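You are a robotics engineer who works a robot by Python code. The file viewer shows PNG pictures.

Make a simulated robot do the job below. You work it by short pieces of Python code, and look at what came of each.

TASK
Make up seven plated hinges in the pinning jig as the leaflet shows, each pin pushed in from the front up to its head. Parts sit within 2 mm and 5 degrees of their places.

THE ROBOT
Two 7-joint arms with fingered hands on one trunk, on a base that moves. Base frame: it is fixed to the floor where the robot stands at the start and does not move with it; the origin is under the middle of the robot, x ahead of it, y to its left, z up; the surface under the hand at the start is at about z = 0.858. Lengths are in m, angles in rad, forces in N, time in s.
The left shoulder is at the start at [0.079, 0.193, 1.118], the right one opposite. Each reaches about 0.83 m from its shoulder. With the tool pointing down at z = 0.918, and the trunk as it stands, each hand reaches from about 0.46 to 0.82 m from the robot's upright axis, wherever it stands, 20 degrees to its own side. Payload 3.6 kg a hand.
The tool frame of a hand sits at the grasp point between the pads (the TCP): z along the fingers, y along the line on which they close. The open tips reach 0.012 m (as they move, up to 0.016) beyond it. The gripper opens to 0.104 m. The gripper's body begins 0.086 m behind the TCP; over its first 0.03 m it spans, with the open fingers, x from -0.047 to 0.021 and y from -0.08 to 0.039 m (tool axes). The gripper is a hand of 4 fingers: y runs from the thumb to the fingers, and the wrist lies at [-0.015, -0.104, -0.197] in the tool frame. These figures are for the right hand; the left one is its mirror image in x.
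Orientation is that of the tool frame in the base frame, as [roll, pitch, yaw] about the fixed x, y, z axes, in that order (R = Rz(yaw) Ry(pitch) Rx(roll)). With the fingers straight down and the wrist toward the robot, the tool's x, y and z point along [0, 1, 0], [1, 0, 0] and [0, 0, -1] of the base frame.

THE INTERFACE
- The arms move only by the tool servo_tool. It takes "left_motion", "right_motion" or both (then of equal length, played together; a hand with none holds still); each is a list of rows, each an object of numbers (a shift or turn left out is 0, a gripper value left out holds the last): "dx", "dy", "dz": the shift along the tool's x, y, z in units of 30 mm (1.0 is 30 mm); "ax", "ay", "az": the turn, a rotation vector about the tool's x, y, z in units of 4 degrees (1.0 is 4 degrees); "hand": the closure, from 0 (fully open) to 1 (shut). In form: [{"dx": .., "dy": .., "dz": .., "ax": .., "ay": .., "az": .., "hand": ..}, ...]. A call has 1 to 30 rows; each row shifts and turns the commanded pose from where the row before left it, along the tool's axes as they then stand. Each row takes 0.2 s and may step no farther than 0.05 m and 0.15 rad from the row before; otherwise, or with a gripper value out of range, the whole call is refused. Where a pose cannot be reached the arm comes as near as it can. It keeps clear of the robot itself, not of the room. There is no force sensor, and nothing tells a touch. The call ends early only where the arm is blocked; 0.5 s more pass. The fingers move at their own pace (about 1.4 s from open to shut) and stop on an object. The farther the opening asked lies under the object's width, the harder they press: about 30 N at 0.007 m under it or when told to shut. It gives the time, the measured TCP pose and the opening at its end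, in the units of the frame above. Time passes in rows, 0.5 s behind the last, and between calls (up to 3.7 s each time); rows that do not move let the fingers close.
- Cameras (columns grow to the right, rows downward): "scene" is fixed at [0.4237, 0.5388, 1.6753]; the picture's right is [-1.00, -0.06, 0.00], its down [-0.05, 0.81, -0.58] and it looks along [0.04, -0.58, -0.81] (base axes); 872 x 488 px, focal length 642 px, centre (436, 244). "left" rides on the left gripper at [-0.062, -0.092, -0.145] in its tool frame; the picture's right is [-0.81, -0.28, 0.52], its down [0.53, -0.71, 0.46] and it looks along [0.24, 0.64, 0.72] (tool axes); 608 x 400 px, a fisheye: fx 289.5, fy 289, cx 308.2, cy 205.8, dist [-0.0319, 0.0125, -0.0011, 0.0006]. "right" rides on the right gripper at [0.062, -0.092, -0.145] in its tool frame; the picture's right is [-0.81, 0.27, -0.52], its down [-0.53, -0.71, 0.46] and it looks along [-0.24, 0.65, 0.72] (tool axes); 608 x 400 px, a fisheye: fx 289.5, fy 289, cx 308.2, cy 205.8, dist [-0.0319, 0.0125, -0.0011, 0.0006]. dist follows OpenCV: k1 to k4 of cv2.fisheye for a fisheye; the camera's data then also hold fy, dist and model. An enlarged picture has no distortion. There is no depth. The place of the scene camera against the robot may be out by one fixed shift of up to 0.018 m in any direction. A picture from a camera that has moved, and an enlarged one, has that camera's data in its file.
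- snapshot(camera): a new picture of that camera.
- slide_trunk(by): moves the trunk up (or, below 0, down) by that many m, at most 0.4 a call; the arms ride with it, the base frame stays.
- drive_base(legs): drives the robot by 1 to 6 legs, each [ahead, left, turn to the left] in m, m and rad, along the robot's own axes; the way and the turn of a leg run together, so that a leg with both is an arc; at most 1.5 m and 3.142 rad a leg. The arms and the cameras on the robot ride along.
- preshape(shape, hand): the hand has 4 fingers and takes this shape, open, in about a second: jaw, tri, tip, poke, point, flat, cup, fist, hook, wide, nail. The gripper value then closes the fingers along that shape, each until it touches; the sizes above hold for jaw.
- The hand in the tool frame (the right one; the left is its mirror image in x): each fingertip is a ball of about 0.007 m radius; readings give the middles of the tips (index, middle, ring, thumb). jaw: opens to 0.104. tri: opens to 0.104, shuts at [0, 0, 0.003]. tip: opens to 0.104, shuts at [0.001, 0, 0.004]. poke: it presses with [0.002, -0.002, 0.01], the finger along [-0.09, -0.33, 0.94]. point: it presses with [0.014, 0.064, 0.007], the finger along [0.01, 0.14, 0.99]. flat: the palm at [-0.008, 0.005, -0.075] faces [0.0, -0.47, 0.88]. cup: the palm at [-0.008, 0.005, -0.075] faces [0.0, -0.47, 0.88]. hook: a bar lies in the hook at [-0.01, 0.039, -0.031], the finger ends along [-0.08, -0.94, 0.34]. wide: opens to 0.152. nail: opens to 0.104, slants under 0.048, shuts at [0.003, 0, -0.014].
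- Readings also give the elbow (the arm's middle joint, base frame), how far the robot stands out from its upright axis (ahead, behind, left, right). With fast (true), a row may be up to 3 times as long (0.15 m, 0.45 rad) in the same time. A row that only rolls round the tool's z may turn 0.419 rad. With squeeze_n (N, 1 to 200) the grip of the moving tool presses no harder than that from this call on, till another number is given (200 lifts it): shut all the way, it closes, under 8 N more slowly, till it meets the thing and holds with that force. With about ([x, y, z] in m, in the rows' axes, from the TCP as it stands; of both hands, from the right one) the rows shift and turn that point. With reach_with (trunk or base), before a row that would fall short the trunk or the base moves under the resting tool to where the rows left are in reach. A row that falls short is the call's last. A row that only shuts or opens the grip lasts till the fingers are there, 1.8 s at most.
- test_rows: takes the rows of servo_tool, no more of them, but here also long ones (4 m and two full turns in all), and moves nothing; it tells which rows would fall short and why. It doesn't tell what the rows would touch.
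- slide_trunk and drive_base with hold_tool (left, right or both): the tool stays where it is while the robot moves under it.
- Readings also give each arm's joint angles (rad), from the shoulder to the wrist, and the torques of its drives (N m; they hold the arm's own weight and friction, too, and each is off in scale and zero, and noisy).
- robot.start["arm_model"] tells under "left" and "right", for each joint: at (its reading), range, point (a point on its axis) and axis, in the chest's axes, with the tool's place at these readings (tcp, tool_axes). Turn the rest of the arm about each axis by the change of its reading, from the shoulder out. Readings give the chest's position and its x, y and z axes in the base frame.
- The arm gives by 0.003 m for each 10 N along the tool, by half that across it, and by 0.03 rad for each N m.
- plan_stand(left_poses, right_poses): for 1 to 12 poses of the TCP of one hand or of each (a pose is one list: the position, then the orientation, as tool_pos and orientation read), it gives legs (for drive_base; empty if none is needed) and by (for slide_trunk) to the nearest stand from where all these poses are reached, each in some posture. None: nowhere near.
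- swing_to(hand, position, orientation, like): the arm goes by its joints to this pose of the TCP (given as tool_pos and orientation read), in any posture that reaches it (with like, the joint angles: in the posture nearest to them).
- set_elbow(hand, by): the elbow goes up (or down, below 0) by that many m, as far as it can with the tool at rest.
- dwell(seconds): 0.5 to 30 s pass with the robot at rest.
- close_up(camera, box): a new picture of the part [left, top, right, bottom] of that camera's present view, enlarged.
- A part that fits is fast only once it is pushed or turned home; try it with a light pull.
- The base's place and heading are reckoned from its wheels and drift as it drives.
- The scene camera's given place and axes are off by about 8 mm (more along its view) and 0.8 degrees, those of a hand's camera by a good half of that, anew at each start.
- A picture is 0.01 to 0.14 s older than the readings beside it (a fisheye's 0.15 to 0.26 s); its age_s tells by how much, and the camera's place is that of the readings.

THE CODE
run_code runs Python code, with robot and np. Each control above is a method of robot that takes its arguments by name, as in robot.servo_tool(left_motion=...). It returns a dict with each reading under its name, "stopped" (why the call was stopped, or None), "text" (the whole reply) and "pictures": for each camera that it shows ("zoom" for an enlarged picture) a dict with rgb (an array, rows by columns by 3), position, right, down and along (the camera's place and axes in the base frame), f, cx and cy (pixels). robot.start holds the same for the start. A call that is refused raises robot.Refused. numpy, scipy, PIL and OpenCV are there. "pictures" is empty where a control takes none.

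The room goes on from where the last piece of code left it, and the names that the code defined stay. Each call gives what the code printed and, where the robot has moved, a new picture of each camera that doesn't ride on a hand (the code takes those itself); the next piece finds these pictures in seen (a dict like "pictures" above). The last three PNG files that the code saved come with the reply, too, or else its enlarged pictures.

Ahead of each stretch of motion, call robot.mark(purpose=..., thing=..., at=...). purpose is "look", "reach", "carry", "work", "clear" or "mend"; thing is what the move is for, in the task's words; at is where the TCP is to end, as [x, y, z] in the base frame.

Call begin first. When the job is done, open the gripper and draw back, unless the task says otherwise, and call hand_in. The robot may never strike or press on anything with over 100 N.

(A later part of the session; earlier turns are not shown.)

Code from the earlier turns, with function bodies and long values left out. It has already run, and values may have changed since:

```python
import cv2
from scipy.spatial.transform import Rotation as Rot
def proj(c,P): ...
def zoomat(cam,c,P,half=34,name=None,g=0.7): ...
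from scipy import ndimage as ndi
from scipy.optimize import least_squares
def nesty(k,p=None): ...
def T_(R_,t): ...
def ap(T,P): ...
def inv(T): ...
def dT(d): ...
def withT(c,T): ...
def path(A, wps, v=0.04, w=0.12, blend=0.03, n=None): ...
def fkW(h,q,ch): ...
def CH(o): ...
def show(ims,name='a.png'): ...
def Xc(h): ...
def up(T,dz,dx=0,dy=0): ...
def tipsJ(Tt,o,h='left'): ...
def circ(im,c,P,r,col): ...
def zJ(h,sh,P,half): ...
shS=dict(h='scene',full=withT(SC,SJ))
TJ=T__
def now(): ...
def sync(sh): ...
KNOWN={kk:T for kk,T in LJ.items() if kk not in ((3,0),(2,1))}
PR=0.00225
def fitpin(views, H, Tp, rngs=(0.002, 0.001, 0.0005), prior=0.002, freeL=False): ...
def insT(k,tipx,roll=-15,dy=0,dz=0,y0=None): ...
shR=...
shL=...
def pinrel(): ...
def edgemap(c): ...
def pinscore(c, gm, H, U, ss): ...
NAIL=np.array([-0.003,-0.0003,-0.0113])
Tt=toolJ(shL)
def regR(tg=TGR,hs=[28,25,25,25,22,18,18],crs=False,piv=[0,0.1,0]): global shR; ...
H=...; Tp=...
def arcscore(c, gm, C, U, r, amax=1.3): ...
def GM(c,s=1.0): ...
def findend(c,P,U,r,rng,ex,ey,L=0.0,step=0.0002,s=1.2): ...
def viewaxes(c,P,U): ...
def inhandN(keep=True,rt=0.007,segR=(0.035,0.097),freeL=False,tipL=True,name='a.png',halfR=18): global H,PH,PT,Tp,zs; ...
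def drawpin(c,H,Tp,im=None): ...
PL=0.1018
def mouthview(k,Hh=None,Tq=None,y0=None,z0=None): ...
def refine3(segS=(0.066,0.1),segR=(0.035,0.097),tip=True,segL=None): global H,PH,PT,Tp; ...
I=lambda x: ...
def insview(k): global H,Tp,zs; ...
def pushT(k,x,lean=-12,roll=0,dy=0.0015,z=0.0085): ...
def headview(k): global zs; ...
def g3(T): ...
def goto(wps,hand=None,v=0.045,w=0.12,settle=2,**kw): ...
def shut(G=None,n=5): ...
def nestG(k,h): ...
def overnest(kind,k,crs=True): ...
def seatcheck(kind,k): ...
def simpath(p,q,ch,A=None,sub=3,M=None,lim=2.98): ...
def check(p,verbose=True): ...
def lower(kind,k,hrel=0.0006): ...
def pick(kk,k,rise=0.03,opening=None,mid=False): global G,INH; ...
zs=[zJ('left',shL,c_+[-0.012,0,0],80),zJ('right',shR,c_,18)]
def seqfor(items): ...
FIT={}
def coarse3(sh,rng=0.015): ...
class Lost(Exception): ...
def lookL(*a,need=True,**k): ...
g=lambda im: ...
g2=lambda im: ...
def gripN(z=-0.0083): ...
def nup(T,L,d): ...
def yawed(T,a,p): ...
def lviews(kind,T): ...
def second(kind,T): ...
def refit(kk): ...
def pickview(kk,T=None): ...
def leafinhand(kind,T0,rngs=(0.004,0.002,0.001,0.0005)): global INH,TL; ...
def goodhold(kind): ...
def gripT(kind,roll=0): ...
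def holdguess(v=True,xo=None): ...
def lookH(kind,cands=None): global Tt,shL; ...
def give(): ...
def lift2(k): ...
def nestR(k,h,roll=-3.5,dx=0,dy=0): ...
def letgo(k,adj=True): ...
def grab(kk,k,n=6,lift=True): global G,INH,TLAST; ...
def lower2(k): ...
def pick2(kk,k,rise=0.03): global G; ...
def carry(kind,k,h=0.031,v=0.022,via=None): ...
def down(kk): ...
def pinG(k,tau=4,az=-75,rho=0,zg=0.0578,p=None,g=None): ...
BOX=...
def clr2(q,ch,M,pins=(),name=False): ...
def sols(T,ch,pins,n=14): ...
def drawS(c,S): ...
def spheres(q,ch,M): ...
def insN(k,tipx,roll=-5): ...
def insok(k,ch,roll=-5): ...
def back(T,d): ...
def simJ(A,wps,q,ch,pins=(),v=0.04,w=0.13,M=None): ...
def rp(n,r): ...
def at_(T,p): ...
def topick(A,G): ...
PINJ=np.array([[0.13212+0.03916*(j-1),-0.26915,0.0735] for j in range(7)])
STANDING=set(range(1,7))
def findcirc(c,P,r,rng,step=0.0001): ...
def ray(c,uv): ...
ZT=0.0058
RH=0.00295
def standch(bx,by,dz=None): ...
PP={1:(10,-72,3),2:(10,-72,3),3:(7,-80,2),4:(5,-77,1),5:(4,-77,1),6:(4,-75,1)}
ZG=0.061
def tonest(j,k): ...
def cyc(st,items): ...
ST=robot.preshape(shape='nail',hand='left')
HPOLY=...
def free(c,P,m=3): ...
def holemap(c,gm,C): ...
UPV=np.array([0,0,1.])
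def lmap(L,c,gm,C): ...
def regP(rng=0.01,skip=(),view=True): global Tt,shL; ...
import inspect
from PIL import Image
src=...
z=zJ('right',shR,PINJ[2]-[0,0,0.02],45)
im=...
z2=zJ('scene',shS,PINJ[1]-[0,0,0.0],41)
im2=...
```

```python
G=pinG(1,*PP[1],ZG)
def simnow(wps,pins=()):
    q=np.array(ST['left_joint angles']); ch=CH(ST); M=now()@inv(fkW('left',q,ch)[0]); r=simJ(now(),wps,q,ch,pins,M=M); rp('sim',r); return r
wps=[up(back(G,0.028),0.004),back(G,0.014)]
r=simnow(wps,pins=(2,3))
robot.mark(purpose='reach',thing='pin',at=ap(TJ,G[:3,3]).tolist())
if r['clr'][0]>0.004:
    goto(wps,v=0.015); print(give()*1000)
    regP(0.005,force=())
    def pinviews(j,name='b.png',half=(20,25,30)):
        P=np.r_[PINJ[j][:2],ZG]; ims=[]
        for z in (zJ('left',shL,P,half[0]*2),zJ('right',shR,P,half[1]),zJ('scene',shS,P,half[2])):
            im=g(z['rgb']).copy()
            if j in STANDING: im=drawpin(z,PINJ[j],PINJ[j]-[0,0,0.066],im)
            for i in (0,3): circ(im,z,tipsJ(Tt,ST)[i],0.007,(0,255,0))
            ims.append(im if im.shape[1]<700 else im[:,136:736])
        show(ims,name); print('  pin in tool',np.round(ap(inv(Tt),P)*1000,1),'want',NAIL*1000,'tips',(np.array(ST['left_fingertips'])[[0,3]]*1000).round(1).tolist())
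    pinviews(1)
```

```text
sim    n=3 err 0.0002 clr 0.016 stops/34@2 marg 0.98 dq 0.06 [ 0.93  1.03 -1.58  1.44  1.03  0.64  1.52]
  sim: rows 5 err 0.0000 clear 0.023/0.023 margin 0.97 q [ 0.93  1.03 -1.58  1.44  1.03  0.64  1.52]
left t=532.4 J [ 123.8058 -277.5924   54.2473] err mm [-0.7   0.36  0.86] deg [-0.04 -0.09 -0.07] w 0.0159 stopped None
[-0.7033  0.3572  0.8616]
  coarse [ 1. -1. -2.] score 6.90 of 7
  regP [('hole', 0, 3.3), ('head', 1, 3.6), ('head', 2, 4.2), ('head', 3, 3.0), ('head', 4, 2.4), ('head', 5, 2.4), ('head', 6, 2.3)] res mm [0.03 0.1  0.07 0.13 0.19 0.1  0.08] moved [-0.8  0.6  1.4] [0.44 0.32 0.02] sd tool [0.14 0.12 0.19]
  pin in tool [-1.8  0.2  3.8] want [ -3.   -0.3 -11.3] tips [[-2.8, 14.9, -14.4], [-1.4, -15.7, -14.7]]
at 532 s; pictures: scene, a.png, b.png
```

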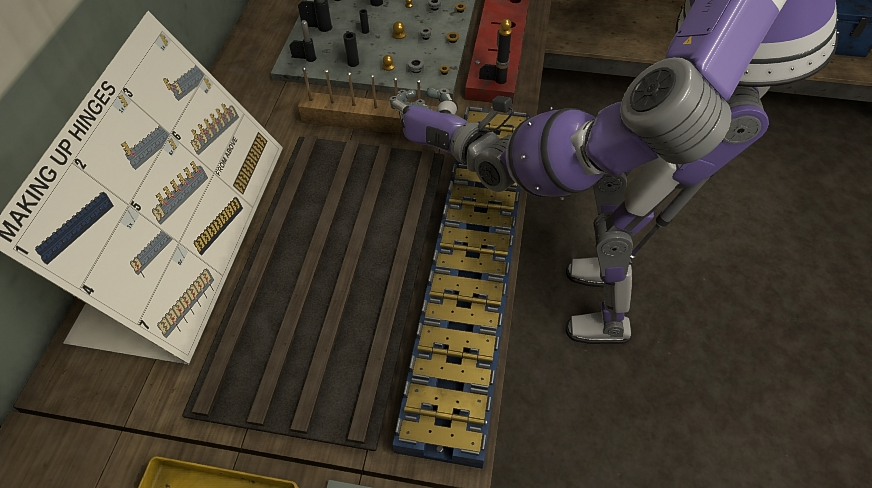

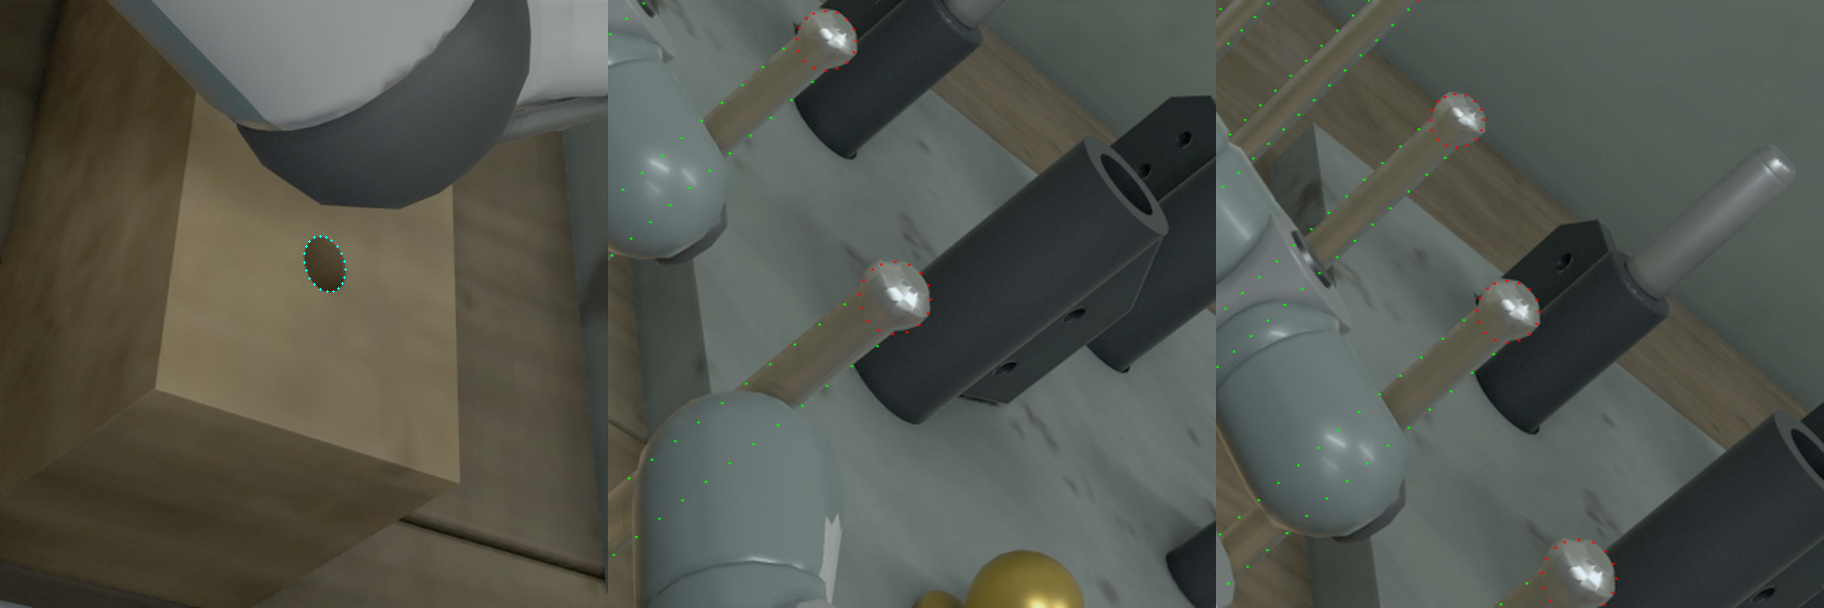

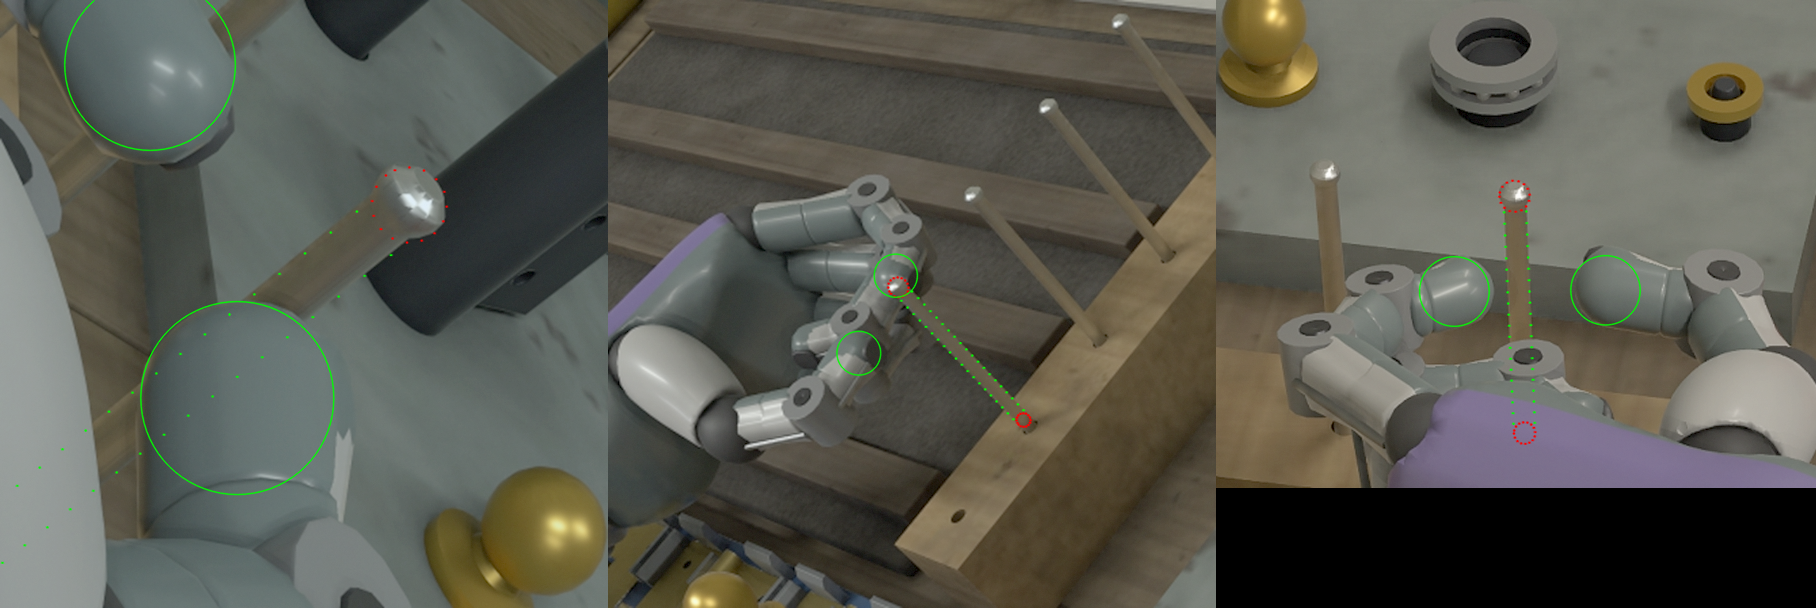

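```python
sync(shL)
r=simnow([G],pins=(2,3))
goto([G],v=0.008); print(give()*1000)
regP(0.003); pinviews(1)
```

```text
sim    n=1 err 0.0001 clr 0.007 pin2/6@0 marg 1.01 dq 0.04 [ 0.92  1.   -1.56  1.44  1.05  0.61  1.48]
  sim: rows 4 err 0.0000 clear 0.019/0.019 margin 0.99 q [ 0.92  1.   -1.56  1.44  1.05  0.61  1.48]
left t=533.7 J [ 128.9532 -292.0726   48.8115] err mm [-0.68 -0.43 -0.59] deg [-0.11 -0.35 -0.08] w 0.0159 stopped None
[-0.6819 -0.4337 -0.5916]
  coarse [0.5 0.5 0. ] score 6.92 of 7
  regP [('hole', 0, 3.2), ('head', 1, 2.3), ('head', 2, 2.7), ('head', 3, 2.7), ('head', 4, 2.4), ('head', 5, 2.5), ('head', 6, 2.4)] res mm [0.02 0.08 0.09 0.06 0.19 0.23 0.01] moved [ 0.1 -0.8 -0.7] [-0.29  0.21 -0.02] sd tool [0.12 0.11 0.19]
  pin in tool [ -3.4  -0.  -12.2] want [ -3.   -0.3 -11.3] tips [[-2.8, 14.9, -14.4], [-1.4, -15.7, -14.7]]
at 534 s; pictures: scene, a.png, b.png
```

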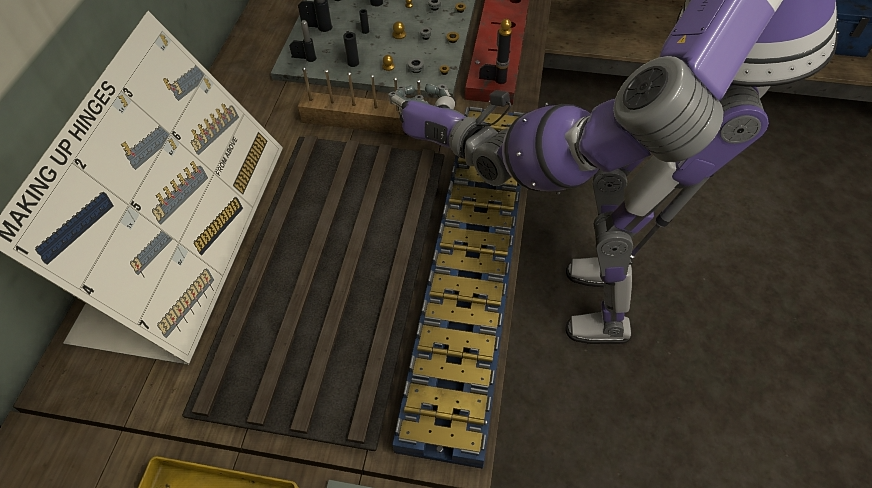

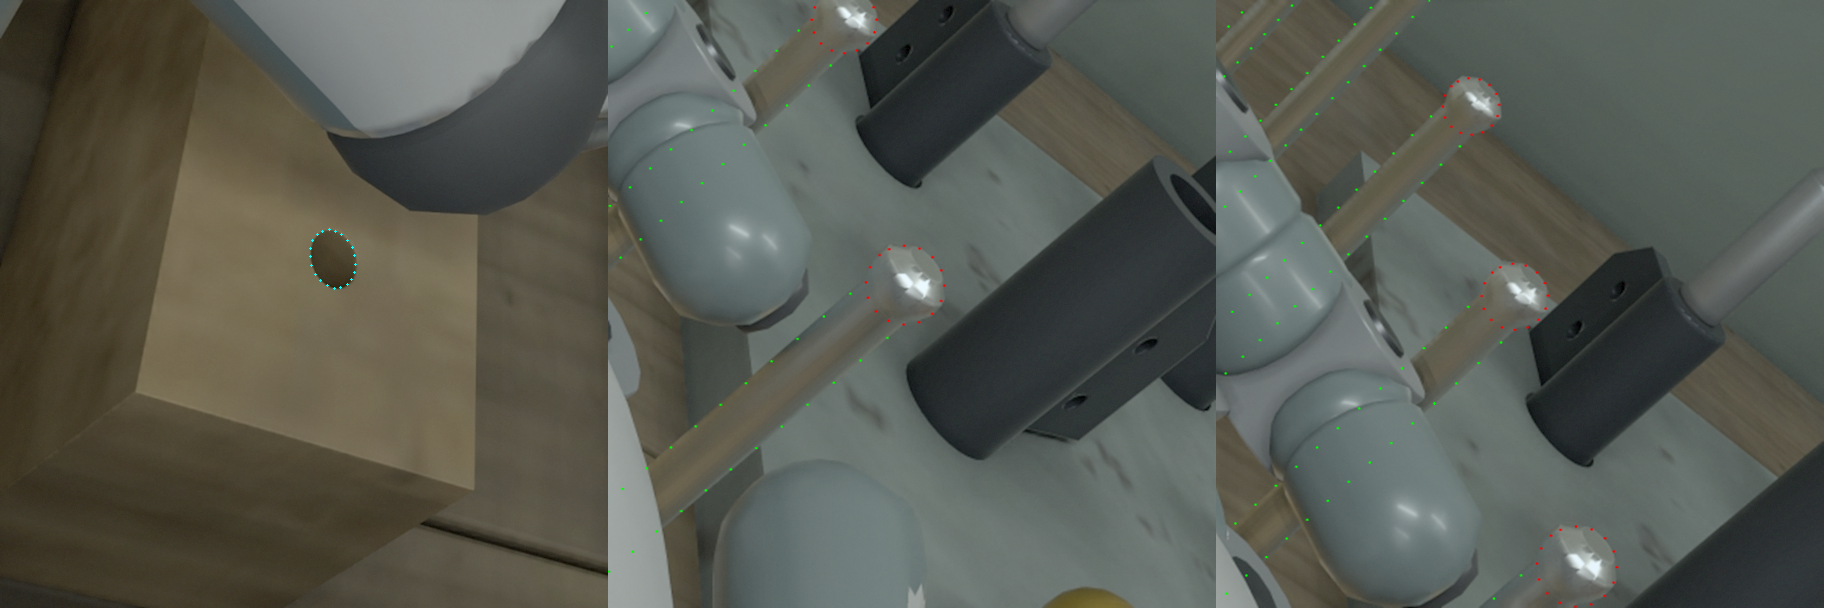

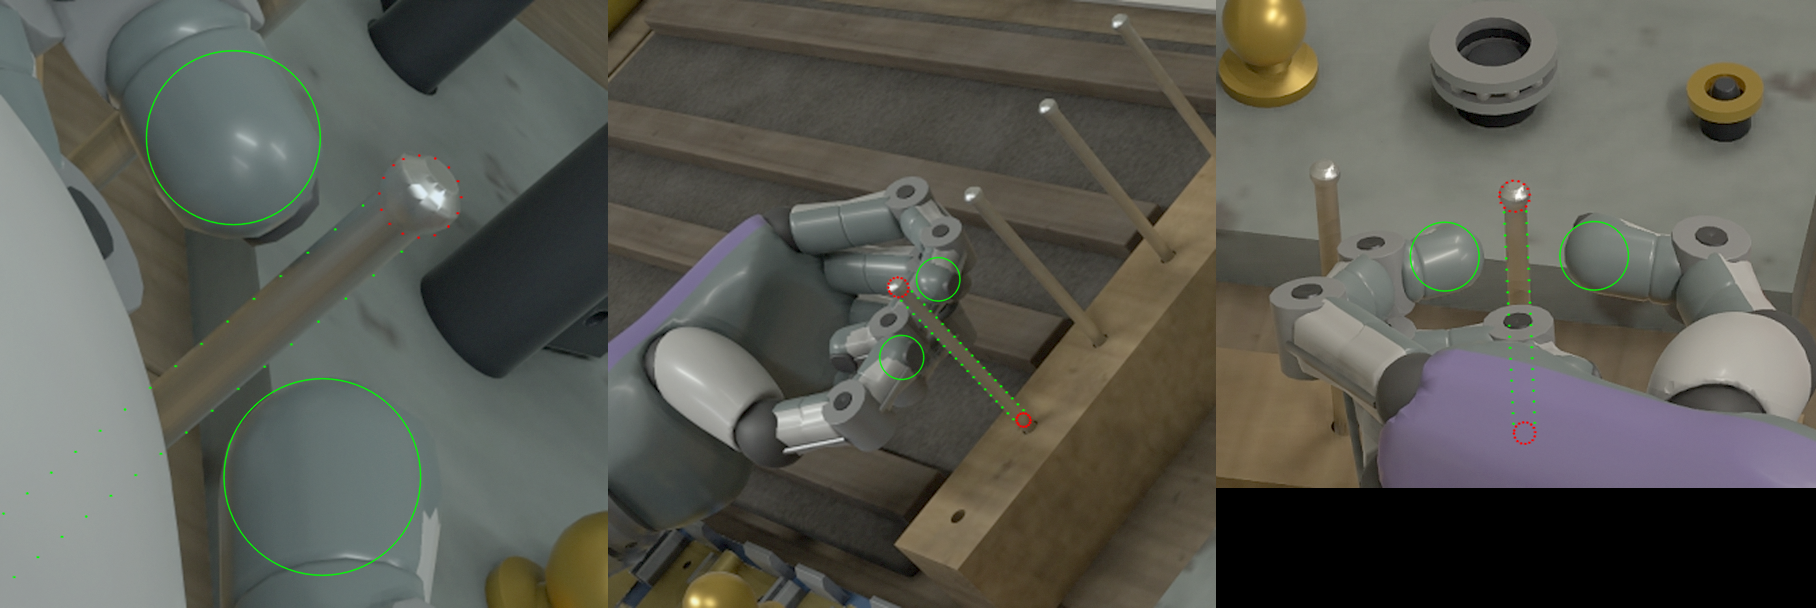

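```python
sync(shL)
shut(None,5); print(give()*1000, ST['left_grip_width'])
regP(0.003,skip=(1,),view=False); pinviews(1)
```

```text
left t=535.6 J [ 129.1068 -291.6542   50.212 ] err mm [-0.48 -0.03  0.81] deg [-0.11 -0.35 -0.08] w 0.0005 stopped None
[-0.4819 -0.0337  0.8084] 0.0005
  coarse [0.  0.5 0. ] score 6.00 of 6
  regP [('hole', 0, 3.3), ('head', 2, 2.6), ('head', 3, 2.8), ('head', 4, 2.4), ('head', 5, 2.5), ('head', 6, 2.5)] res mm [0.01 0.06 0.06 0.26 0.19 0.03] moved [ 0.5 -0.6 -0.1] [0.12 0.02 0.  ] sd tool [0.14 0.12 0.19]
  pin in tool [ -3.5  -0.3 -12.9] want [ -3.   -0.3 -11.3] tips [[-5.4, 5.5, -13.5], [-3.1, -10.0, -16.8]]
at 536 s; pictures: scene, b.png
```

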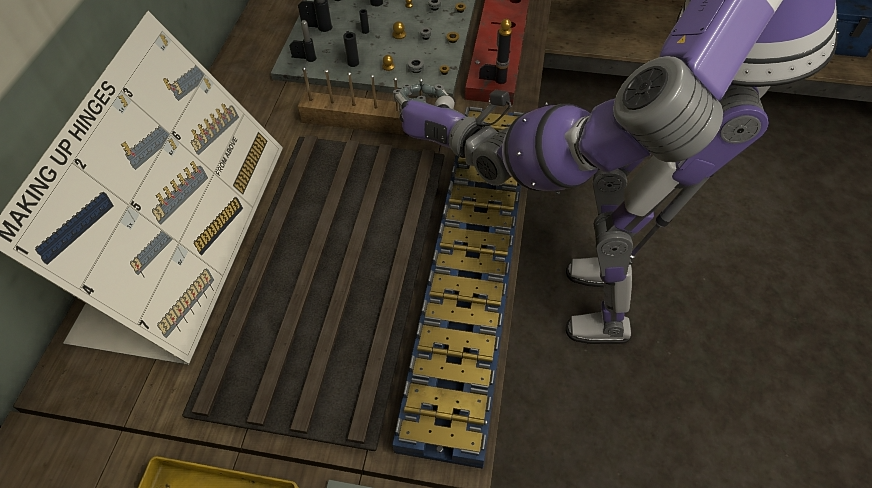

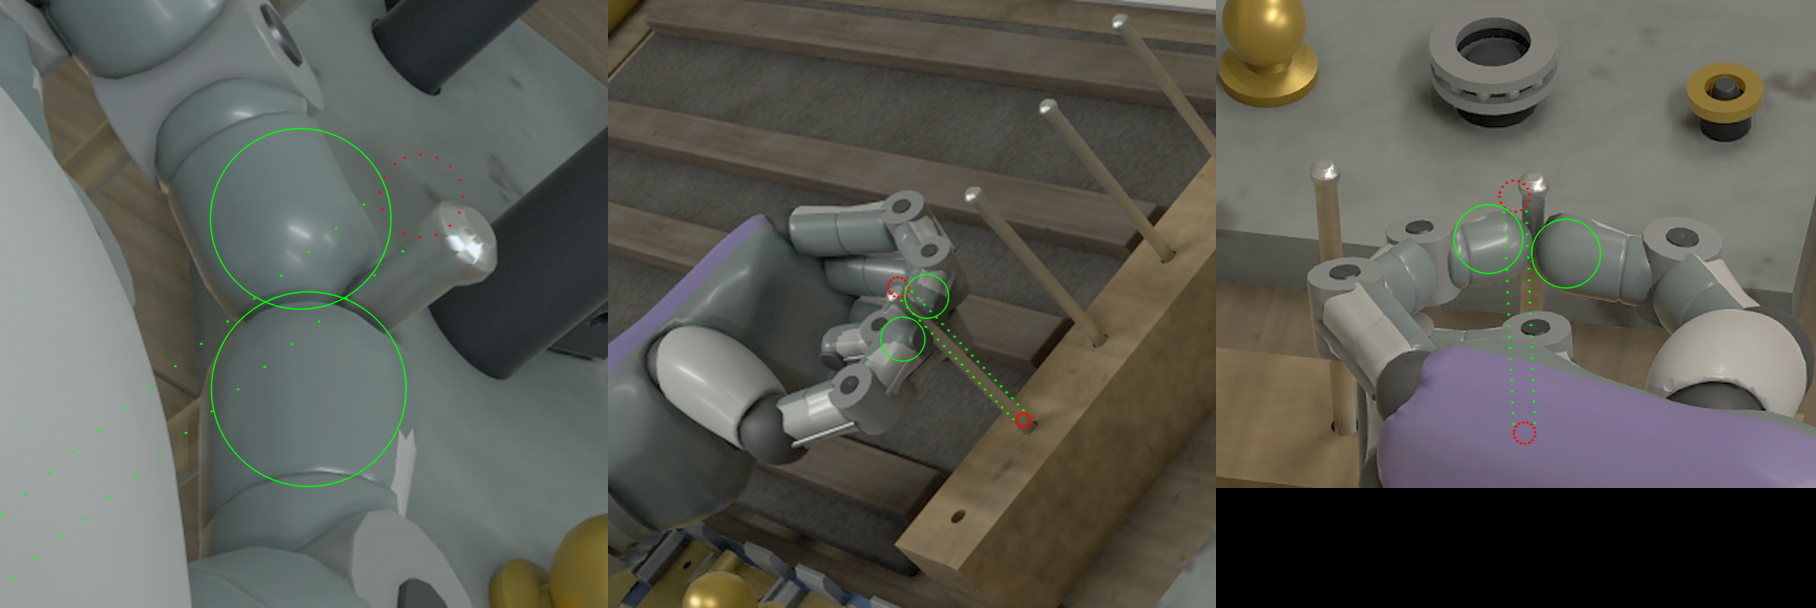

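```python
def standpin(j,name='a.png',H0=None,T0=None,segR=(0.025,0.06)):
    # pin j held but still in its hole: head by two cameras, shaft by the right camera
    global H,Tp,zs
    H=PINJ[j].copy() if H0 is None else H0; 
    zs=[zJ('left',shL,H-[0,0,0.004],35),zJ('scene',shS,H-[0,0,0.01],41),zJ('right',shR,H-[0,0,0.033],16)]
    u=np.array([0,0,-1.]); O=[];D=[]
    for z in zs[:2]:
        Hc,s=findend(z,H,-u,0.00305,0.006,*viewaxes(z,H,u),L=0.005,s=1.2 if z is zs[0] else 0.9); O.append(z['position']); D.append((Hc-z['position'])/np.linalg.norm(Hc-z['position'])); print('  head score %.2f'%s,np.round((Hc-H)*1000,1))
    A=sum(np.eye(3)-np.outer(d,d) for d in D); b=sum((np.eye(3)-np.outer(d,d))@o for d,o in zip(D,O)); H=np.linalg.solve(A,b); print('  gap',[round(1000*np.linalg.norm(np.cross(H-o,d)),2) for d,o in zip(D,O)])
    B=np.r_[PINJ[j][:2],ZT-0.017]; u=(B-H)/np.linalg.norm(B-H); Tp=H+u*PL
    print('  head',np.round(H*1000,1),'moved',np.round((H-PINJ[j])*1000,1),'tilt deg',np.round(np.degrees(u[:2]),1)); pinrel()
    show([drawpin(z,H,Tp) if z['rgb'].shape[1]<700 else drawpin(z,H,Tp)[:,136:736] for z in zs],name)
standpin(1)
```

```text
head score 2.85 [-2.6 -3.5 -0.4]
  head score 2.24 [-3.4 -1.4  0.8]
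  gap [np.float64(0.23), np.float64(0.23)]
  head [ 129.  -272.2   73.2] moved [-3.1 -3.  -0.3] tilt deg [2.1 2. ]
  t=535.6 pin in tool: head [-16.03  -3.46 -13.2 ] tip [84.57 -4.54  2.37] @idx [ -3.54 -12.03] @mid [-3.73 -9.35] tips [[-5.4, 5.5, -13.5], [9.2, -3.5, -52.5], [-3.1, -10.0, -16.8]]
at 536 s; pictures: a.png
```

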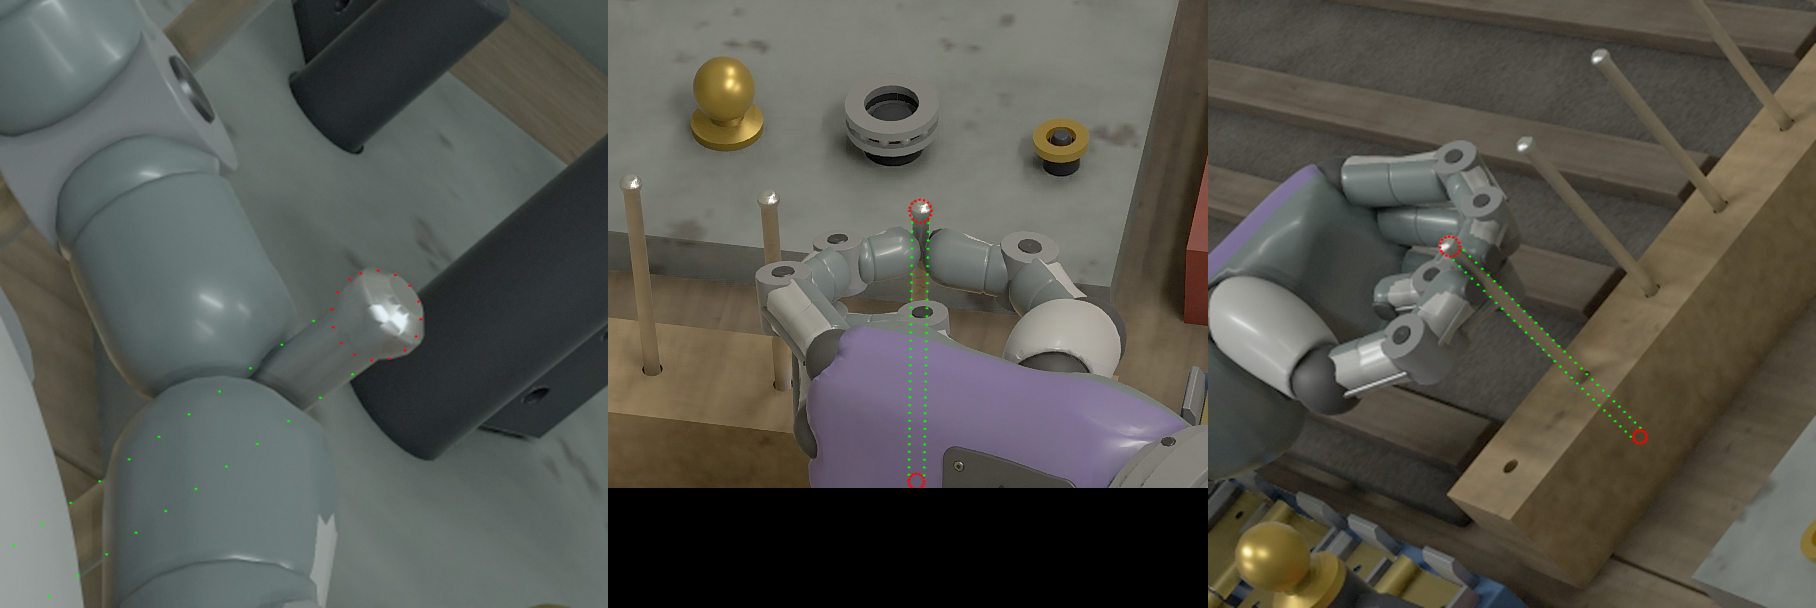

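```python
h_,t_=ap(inv(Tt),H),ap(inv(Tt),Tp); gp=h_+(t_-h_)*(-0.003-h_[0])/(t_[0]-h_[0]); print(gp*1000)
sync(shL)
tau,az,rho=PP[1]
L=pinG(1,1,az,0,ZG+0.028,g=gp); L2=up(L,0.022)
wps=[(L,0.007),(L2,0.009)]
r=simnow(wps,pins=(2,3))
robot.mark(purpose='carry',thing='pin',at=ap(TJ,insN(6,-0.057)[:3,3]).tolist())
goto(wps,v=0.008,w=0.05); print(give()*1000,ST['left_grip_width'])
STANDING.discard(1)
regP(0.005,view=False)
PH=gp+[-0.013,0,0]; PT=PH+[PL,0,0]
H,Tp=ap(Tt,PH),ap(Tt,PT)
zs=[zJ('left',shL,H,35),zJ('scene',shS,H-[0,0,0.03],41),zJ('right',shR,(H+Tp)/2,25)]
show([drawpin(z,H,Tp) if z['rgb'].shape[1]<700 else drawpin(z,H,Tp)[:,136:736] for z in zs]); print(ST['left_fingertips'])
```

```text
[ -3.      -3.6032 -11.18  ]
   sim    n=9 err 0.0000 clr 0.006 pin2/6@0 marg 0.97 dq 0.03 [ 0.97  1.05 -1.58  1.53  1.1   0.66  1.59]
  sim: rows 9 err 0.0000 clear 0.018/0.018 margin 0.97 q [ 0.97  1.05 -1.58  1.53  1.1   0.66  1.59]
left t=537.9 J [ 133.1442 -289.3644  102.1092] err mm [0.11 0.62 0.26] deg [ 0.12  0.13 -0.14] w 0.0001 stopped None
[0.1144 0.6218 0.2587] 0.0001
  coarse [-1.5 -2.5  2. ] score 2.71 of 3
  regP [('hole', 0, 3.5), ('hole', 1, 3.3)] res mm [0.04 0.05] moved [ 1.8  2.6 -1.8] [-0.02 -0.18 -0.45] sd tool [0.69 0.46 0.73]
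[[-0.0038, 0.0046, -0.0139], [0.0092, -0.0029, -0.0574], [0.0253, -0.005, -0.0643], [-0.0031, -0.01, -0.0168]]
at 538 s; pictures: scene, a.png
```

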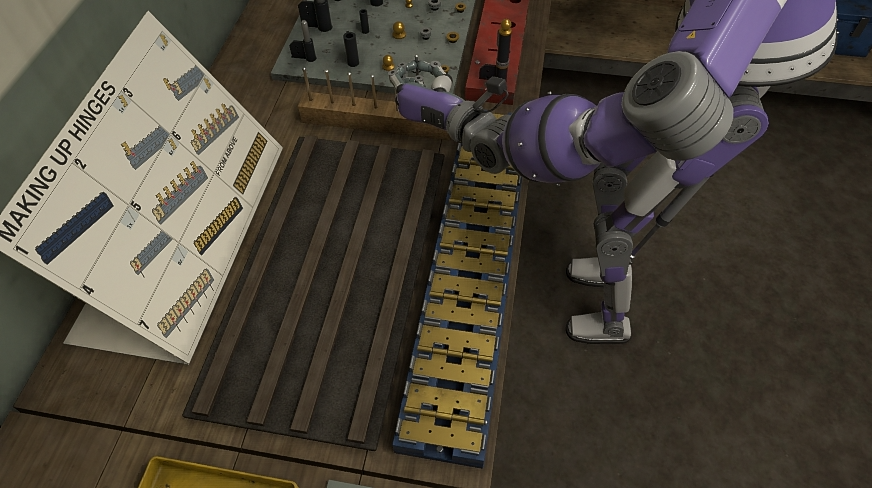

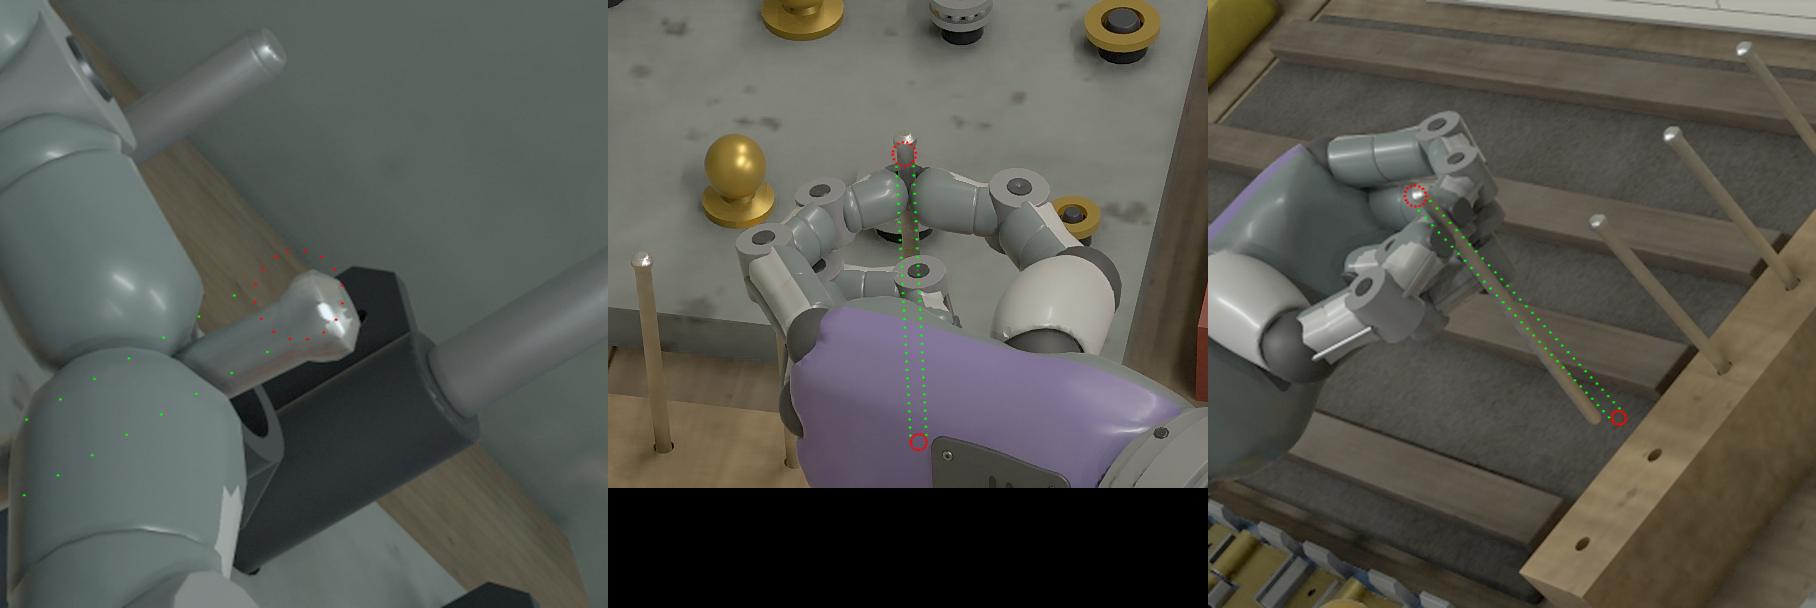

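```python
def hangpin(name='a.png'):
    global H,Tp,zs,PH,PT
    H,Tp=ap(Tt,PH),ap(Tt,PT); u=(Tp-H)/np.linalg.norm(Tp-H)
    zs=[zJ('left',shL,H+u*0.003,35),zJ('scene',shS,H+u*0.02,41),zJ('right',shR,(H+Tp)/2,22)]; O=[];D=[]
    for z in zs[:2]:
        Hc,s=findend(z,H,-u,0.00305,0.006,*viewaxes(z,H,u),L=0.005,s=1.2 if z is zs[0] else 0.9); O.append(z['position']); D.append((Hc-z['position'])/np.linalg.norm(Hc-z['position'])); print('  head score %.2f'%s,np.round((Hc-H)*1000,1))
    A=sum(np.eye(3)-np.outer(d,d) for d in D); b=sum((np.eye(3)-np.outer(d,d))@o for d,o in zip(D,O)); H=np.linalg.solve(A,b); print('  gap',[round(1000*np.linalg.norm(np.cross(H-o,d)),2) for d,o in zip(D,O)])
    # direction: score over a cone, right camera + scene + left
    a,b=Tt[:3,1],Tt[:3,2]; g_=np.radians(np.arange(-16,16.1,0.5)); A,B=np.meshgrid(g_,g_); U=Tt[:3,0]+np.tan(A.reshape(-1,1))*a+np.tan(B.reshape(-1,1))*b; U/=np.linalg.norm(U,axis=1)[:,None]
    s1=pinscore(zs[2],GM(zs[2],1.0),H,U,np.arange(0.035,0.097,0.002)); s2=pinscore(zs[1],GM(zs[1],1.0),H,U,np.arange(0.02,0.032,0.001)); s3=pinscore(zs[0],GM(zs[0],1.5),H,U,np.arange(0.004,0.010,0.0005))
    k=(s1*s2*s3).argmax(); Tp=H+U[k]*PL; print('  dir',np.degrees([A.ravel()[k],B.ravel()[k]]),s1[k],s2[k],s3[k])
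    H,Tp=fitpin([(zs[0],[(0.0035,0.0095)],True,False),(zs[1],[(0.02,0.032)],True,False),(zs[2],[(0.035,0.097)],False,True)],H,Tp,(0.001,0.0005),prior=0.003); PH,PT=pinrel()
    show([drawpin(z,H,Tp) if z['rgb'].shape[1]<700 else drawpin(z,H,Tp)[:,136:736] for z in zs],name)
hangpin()
```

```text
head score 2.96 [-1.1 -1.4 -0. ]
  head score 2.13 [-0.1 -1.3  1.6]
  gap [np.float64(0.4), np.float64(0.4)]
  dir [ 0.  -7.5] 2.2906745186533515 1.5697082976709373 1.8149751376965753
  pin fit n=19 ends=3 med=0.059 len=101.80 dH [-0.12 -0.16 -0.05] dT [0.72 1.54 0.17]
  t=537.9 pin in tool: head [-15.65  -4.29  -7.99] tip [ 85.08  -2.96 -22.64] @idx [-4.2  -9.03] @mid [ -3.97 -11.55] tips [[-3.8, 4.6, -13.9], [9.2, -2.9, -57.4], [-3.1, -10.0, -16.8]]
at 538 s; pictures: a.png
```

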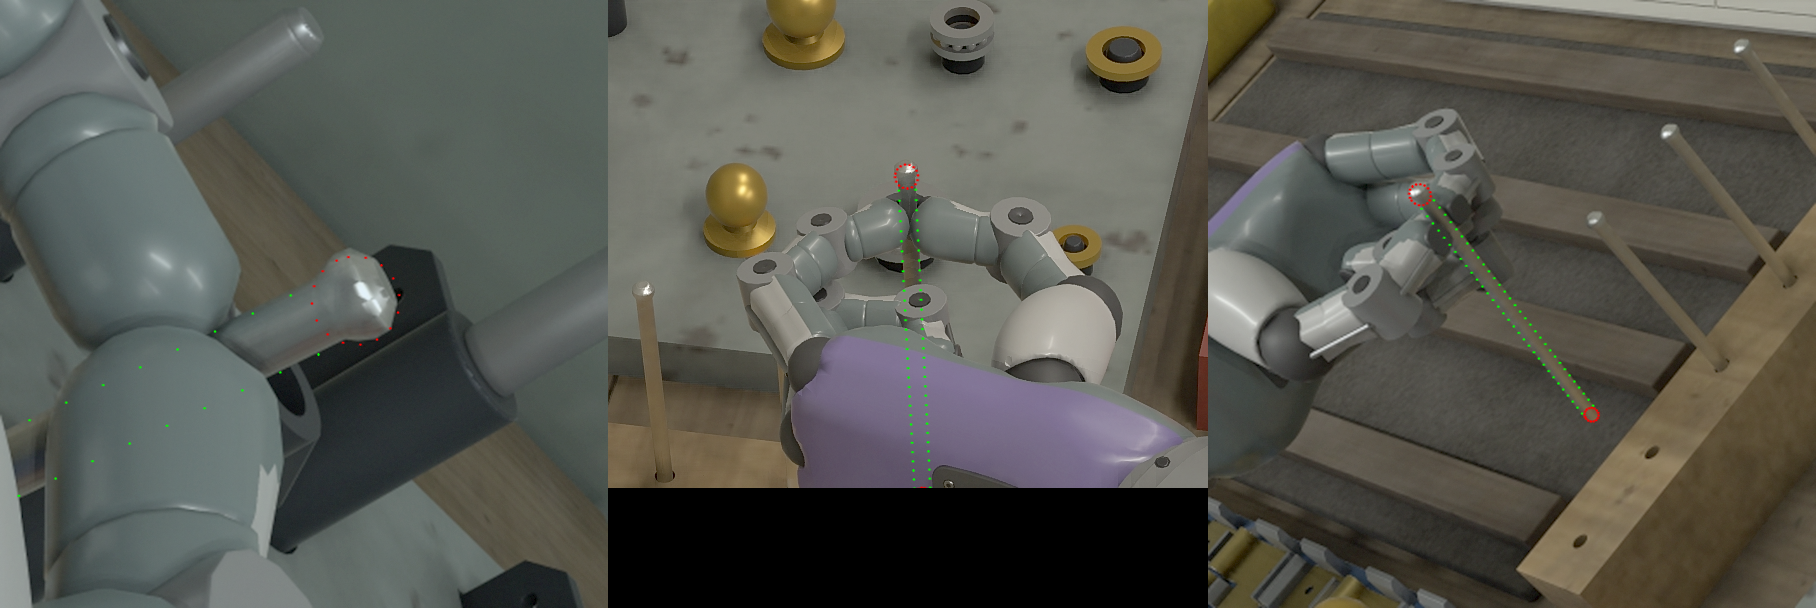

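```python
print(BOX)
def pinclr(wps,v=0.02,w=0.1,A=None):
    p=path(now() if A is None else A,wps,v,w); best=(9,'',0)
    for i,T in enumerate(p):
        P=ap(T,PH+(PT-PH)*np.linspace(0.15,1,20)[:,None])
        for n,(lo,hi) in BOX.items():
            d=np.linalg.norm(np.maximum(np.maximum(np.array(lo)-P,P-np.array(hi)),0),axis=1).min()-PR
            if d<best[0] and i<len(p)-3: best=(d,n,i)
        for j in STANDING:
            d=np.linalg.norm(np.c_[P[:,:2]-PINJ[j][:2],np.maximum(P[:,2]-0.0735,0)],axis=1).min()-PR-0.003
            if d<best[0]: best=(d,'pin%d'%j,i)
    print('  pin clearance %.4f %s @%d of %d'%(best+(len(p),))); return p
_,w_=tonest(1,6); k=6
I=insT(k,-0.062,roll=-5,y0=KNOWN[(3,10+k)][1,3])
wps=[w_[2],up(I,0.04),up(I,0.006)]
r=simnow(wps,pins=STANDING); p=pinclr(wps)
for T in p[::2]: print(np.round(T[:3,3]*1000),np.round(ap(T,PT)*1000))
print([ (round(c[0],3),c[1]) for c in r['C']])
```

```text
{'jig': ([-0.0563, -0.305, -0.04], [0.0563, 0.305, 0.008]), 'stops': ([0.05, -0.295, 0], [0.0545, 0.295, 0.013]), 'bench': ([-0.07, -1.0, -0.09], [0.8, 1.2, -0.031]), 'mat': ([0.09, -0.215, -0.04], [0.335, 0.3, -0.016]), 'block': ([0.075, -0.289, -0.04], [0.35, -0.249, 0.006]), 'post': ([-0.012, -0.403, -0.04], [0.05, -0.37, 0.1225]), 'red': ([-0.05, -0.6, -0.04], [0.06, -0.335, 0.0]), 'plate': ([0.07, -0.6, -0.04], [0.42, -0.345, 0.075])}
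   sim    n=20 err 0.0001 clr 0.034 pin2/6@0 marg 0.39 dq 0.16 [ 1.34  1.37 -1.97  2.08 -1.14  0.68  1.79]
  pin clearance 0.0160 block @0 of 25
[ 134. -277.  109.] [ 126. -253.   24.]
[ 107. -269.  113.] [ 110. -235.   32.]
[  79. -260.  118.] [  93. -218.   42.]
[  50. -252.  123.] [  77. -203.   55.]
[  21. -243.  128.] [  61. -191.   69.]
[  -8. -234.  133.] [  44. -181.   85.]
[ -34. -233.  125.] [  28. -183.   88.]
[ -58. -239.  106.] [  13. -194.   80.]
[ -83. -245.   87.] [  -4. -208.   71.]
[-107. -251.   68.] [ -23. -224.   62.]
[-131. -256.   48.] [ -45. -242.   52.]
[-149. -261.   23.] [ -61. -255.   33.]
[-149. -261.    0.] [ -62. -256.   10.]
[(np.float64(0.034), 'pin2/6'), (np.float64(0.045), 'pin2/6'), (np.float64(0.058), 'jig/25'), (np.float64(0.066), 'jig/25'), (np.float64(0.076), 'jig/25'), (np.float64(0.088), 'jig/25'), (np.float64(0.102), 'jig/25'), (np.float64(0.109), 'jig/7'), (np.float64(0.113), 'jig/7'), (np.float64(0.112), 'jig/7'), (np.float64(0.104), 'jig/7'), (np.float64(0.095), 'jig/7'), (np.float64(0.088), 'jig/7'), (np.float64(0.083), 'jig/7'), (np.float64(0.081), 'jig/7'), (np.float64(0.082), 'jig/7'), (np.float64(0.085), 'jig/7'), (np.float64(0.08), 'jig/2'), (np.float64(0.066), 'jig/2'), (np.float64(0.057), 'jig/2')]
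at 538 s; pictures: none, as the robot has not moved
```

```python
I=insT(k,-0.066,roll=-5,y0=KNOWN[(3,10+k)][1,3])
wps=[w_[2],up(I,0.04),up(I,0.008)]
ok=goto(wps,v=0.02,w=0.1,settle=3); print(give()*1000,ST['left_grip_width'],ST['left_joint angles'])
lookL(True,piv=[-0.03,nesty(k),0],rng=0.016)
H,Tp=ap(Tt,PH),ap(Tt,PT); u=(Tp-H)/np.linalg.norm(Tp-H)
zs=[zJ('left',shL,(H+Tp)/2,110),zJ('scene',shS,(H+Tp)/2,60),zJ('right',shR,(H+Tp)/2,35)]
show([drawpin(z,H,Tp) if z['rgb'].shape[1]<700 else drawpin(z,H,Tp)[:,136:736] for z in zs]); print(np.round(H*1000,1),np.round(Tp*1000,1))
```

```text
sim: rows 25 err 0.0002 clear 0.048/0.048 margin 0.37 q [ 1.34  1.38 -1.97  2.1  -1.15  0.68  1.8 ]
left t=543.6 J [-162.2828 -271.0086    1.3704] err mm [-1.12  0.85  0.15] deg [-0.11  0.06 -0.11] w 0.0001 stopped None
[-1.116   0.8453  0.1517] 0.0001 [1.311, 1.379, -1.953, 2.094, -1.143, 0.67, 1.784]
  coarse [  9.  -4. -17.]
  fit n=466 holes=6 med=0.048mm d [-10.96   5.59  14.08] [-0.1  -0.27  0.09] sd [0.3  0.09 0.23]
[-165.8 -257.1   15.4] [ -64.  -257.3   14.9]
at 544 s; pictures: scene, a.png
```

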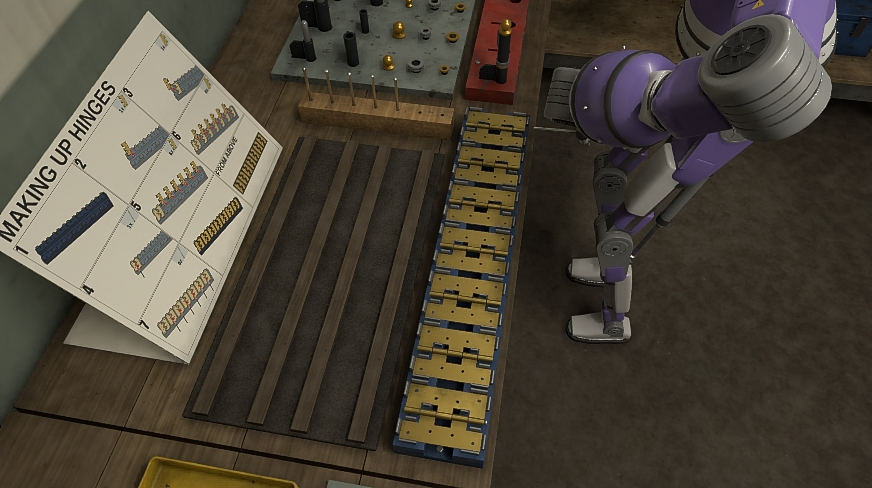

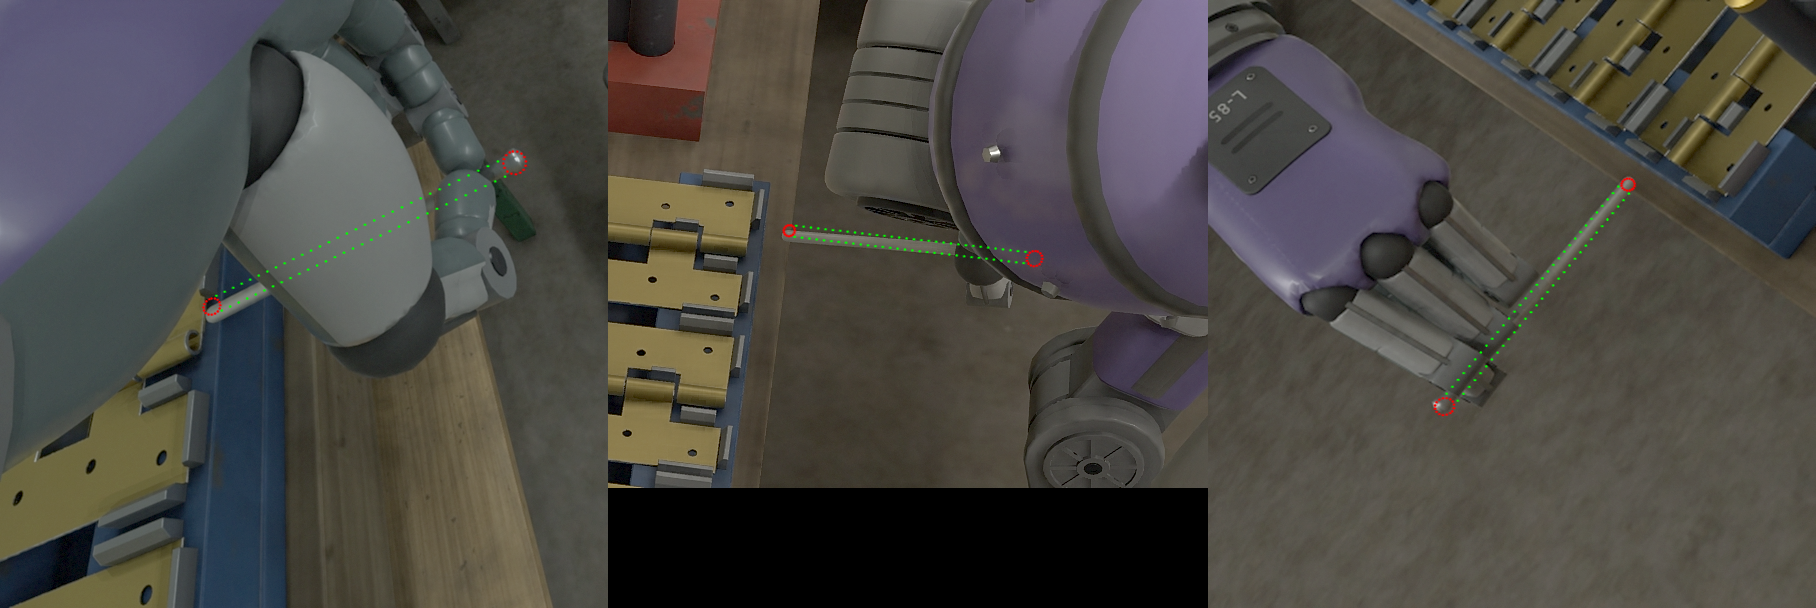

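```python
inhandN(freeL=True); refine3(); print(KNOWN[(3,16)][:3,3]*1000,KNOWN[(2,16)][:3,3]*1000); mouthview(k);
```

```text
ends 1.72 3.73 shaft 2.49 len 101.97
  pin fit n=18 ends=1 med=0.080 len=101.90 dH [0.46 0.22 0.62] dT [ 0.36 -0.09 -0.21]
  t=543.6 pin in tool: head [-15.86  -5.4  -10.61] tip [ 85.46  -4.93 -21.49] @idx [ -5.36 -11.4 ] @mid [ -5.28 -13.26] tips [[-3.8, 4.6, -13.9], [9.2, -2.9, -57.4], [-3.1, -10.0, -16.8]]
  pin J head [-165.6  -255.83   17.88] tip [ -63.79 -255.45   13.53]
  pin fit n=25 ends=3 med=0.052 len=101.88 dH [0.19 0.06 0.08] dT [ 0.17 -0.02 -0.05]
  t=543.6 pin in tool: head [-15.68  -5.45 -10.72] tip [ 85.63  -4.91 -21.47] @idx [ -5.41 -11.48] @mid [ -5.32 -13.32] tips [[-3.8, 4.6, -13.9], [9.2, -2.9, -57.4], [-3.1, -10.0, -16.8]]
  pin J head [-165.41 -255.77   17.96] tip [ -63.62 -255.47   13.48]
[  -0.3498 -255.75      0.    ] [   0.1802 -255.6042    0.    ]
at 544 s; pictures: a.png, c.png
```

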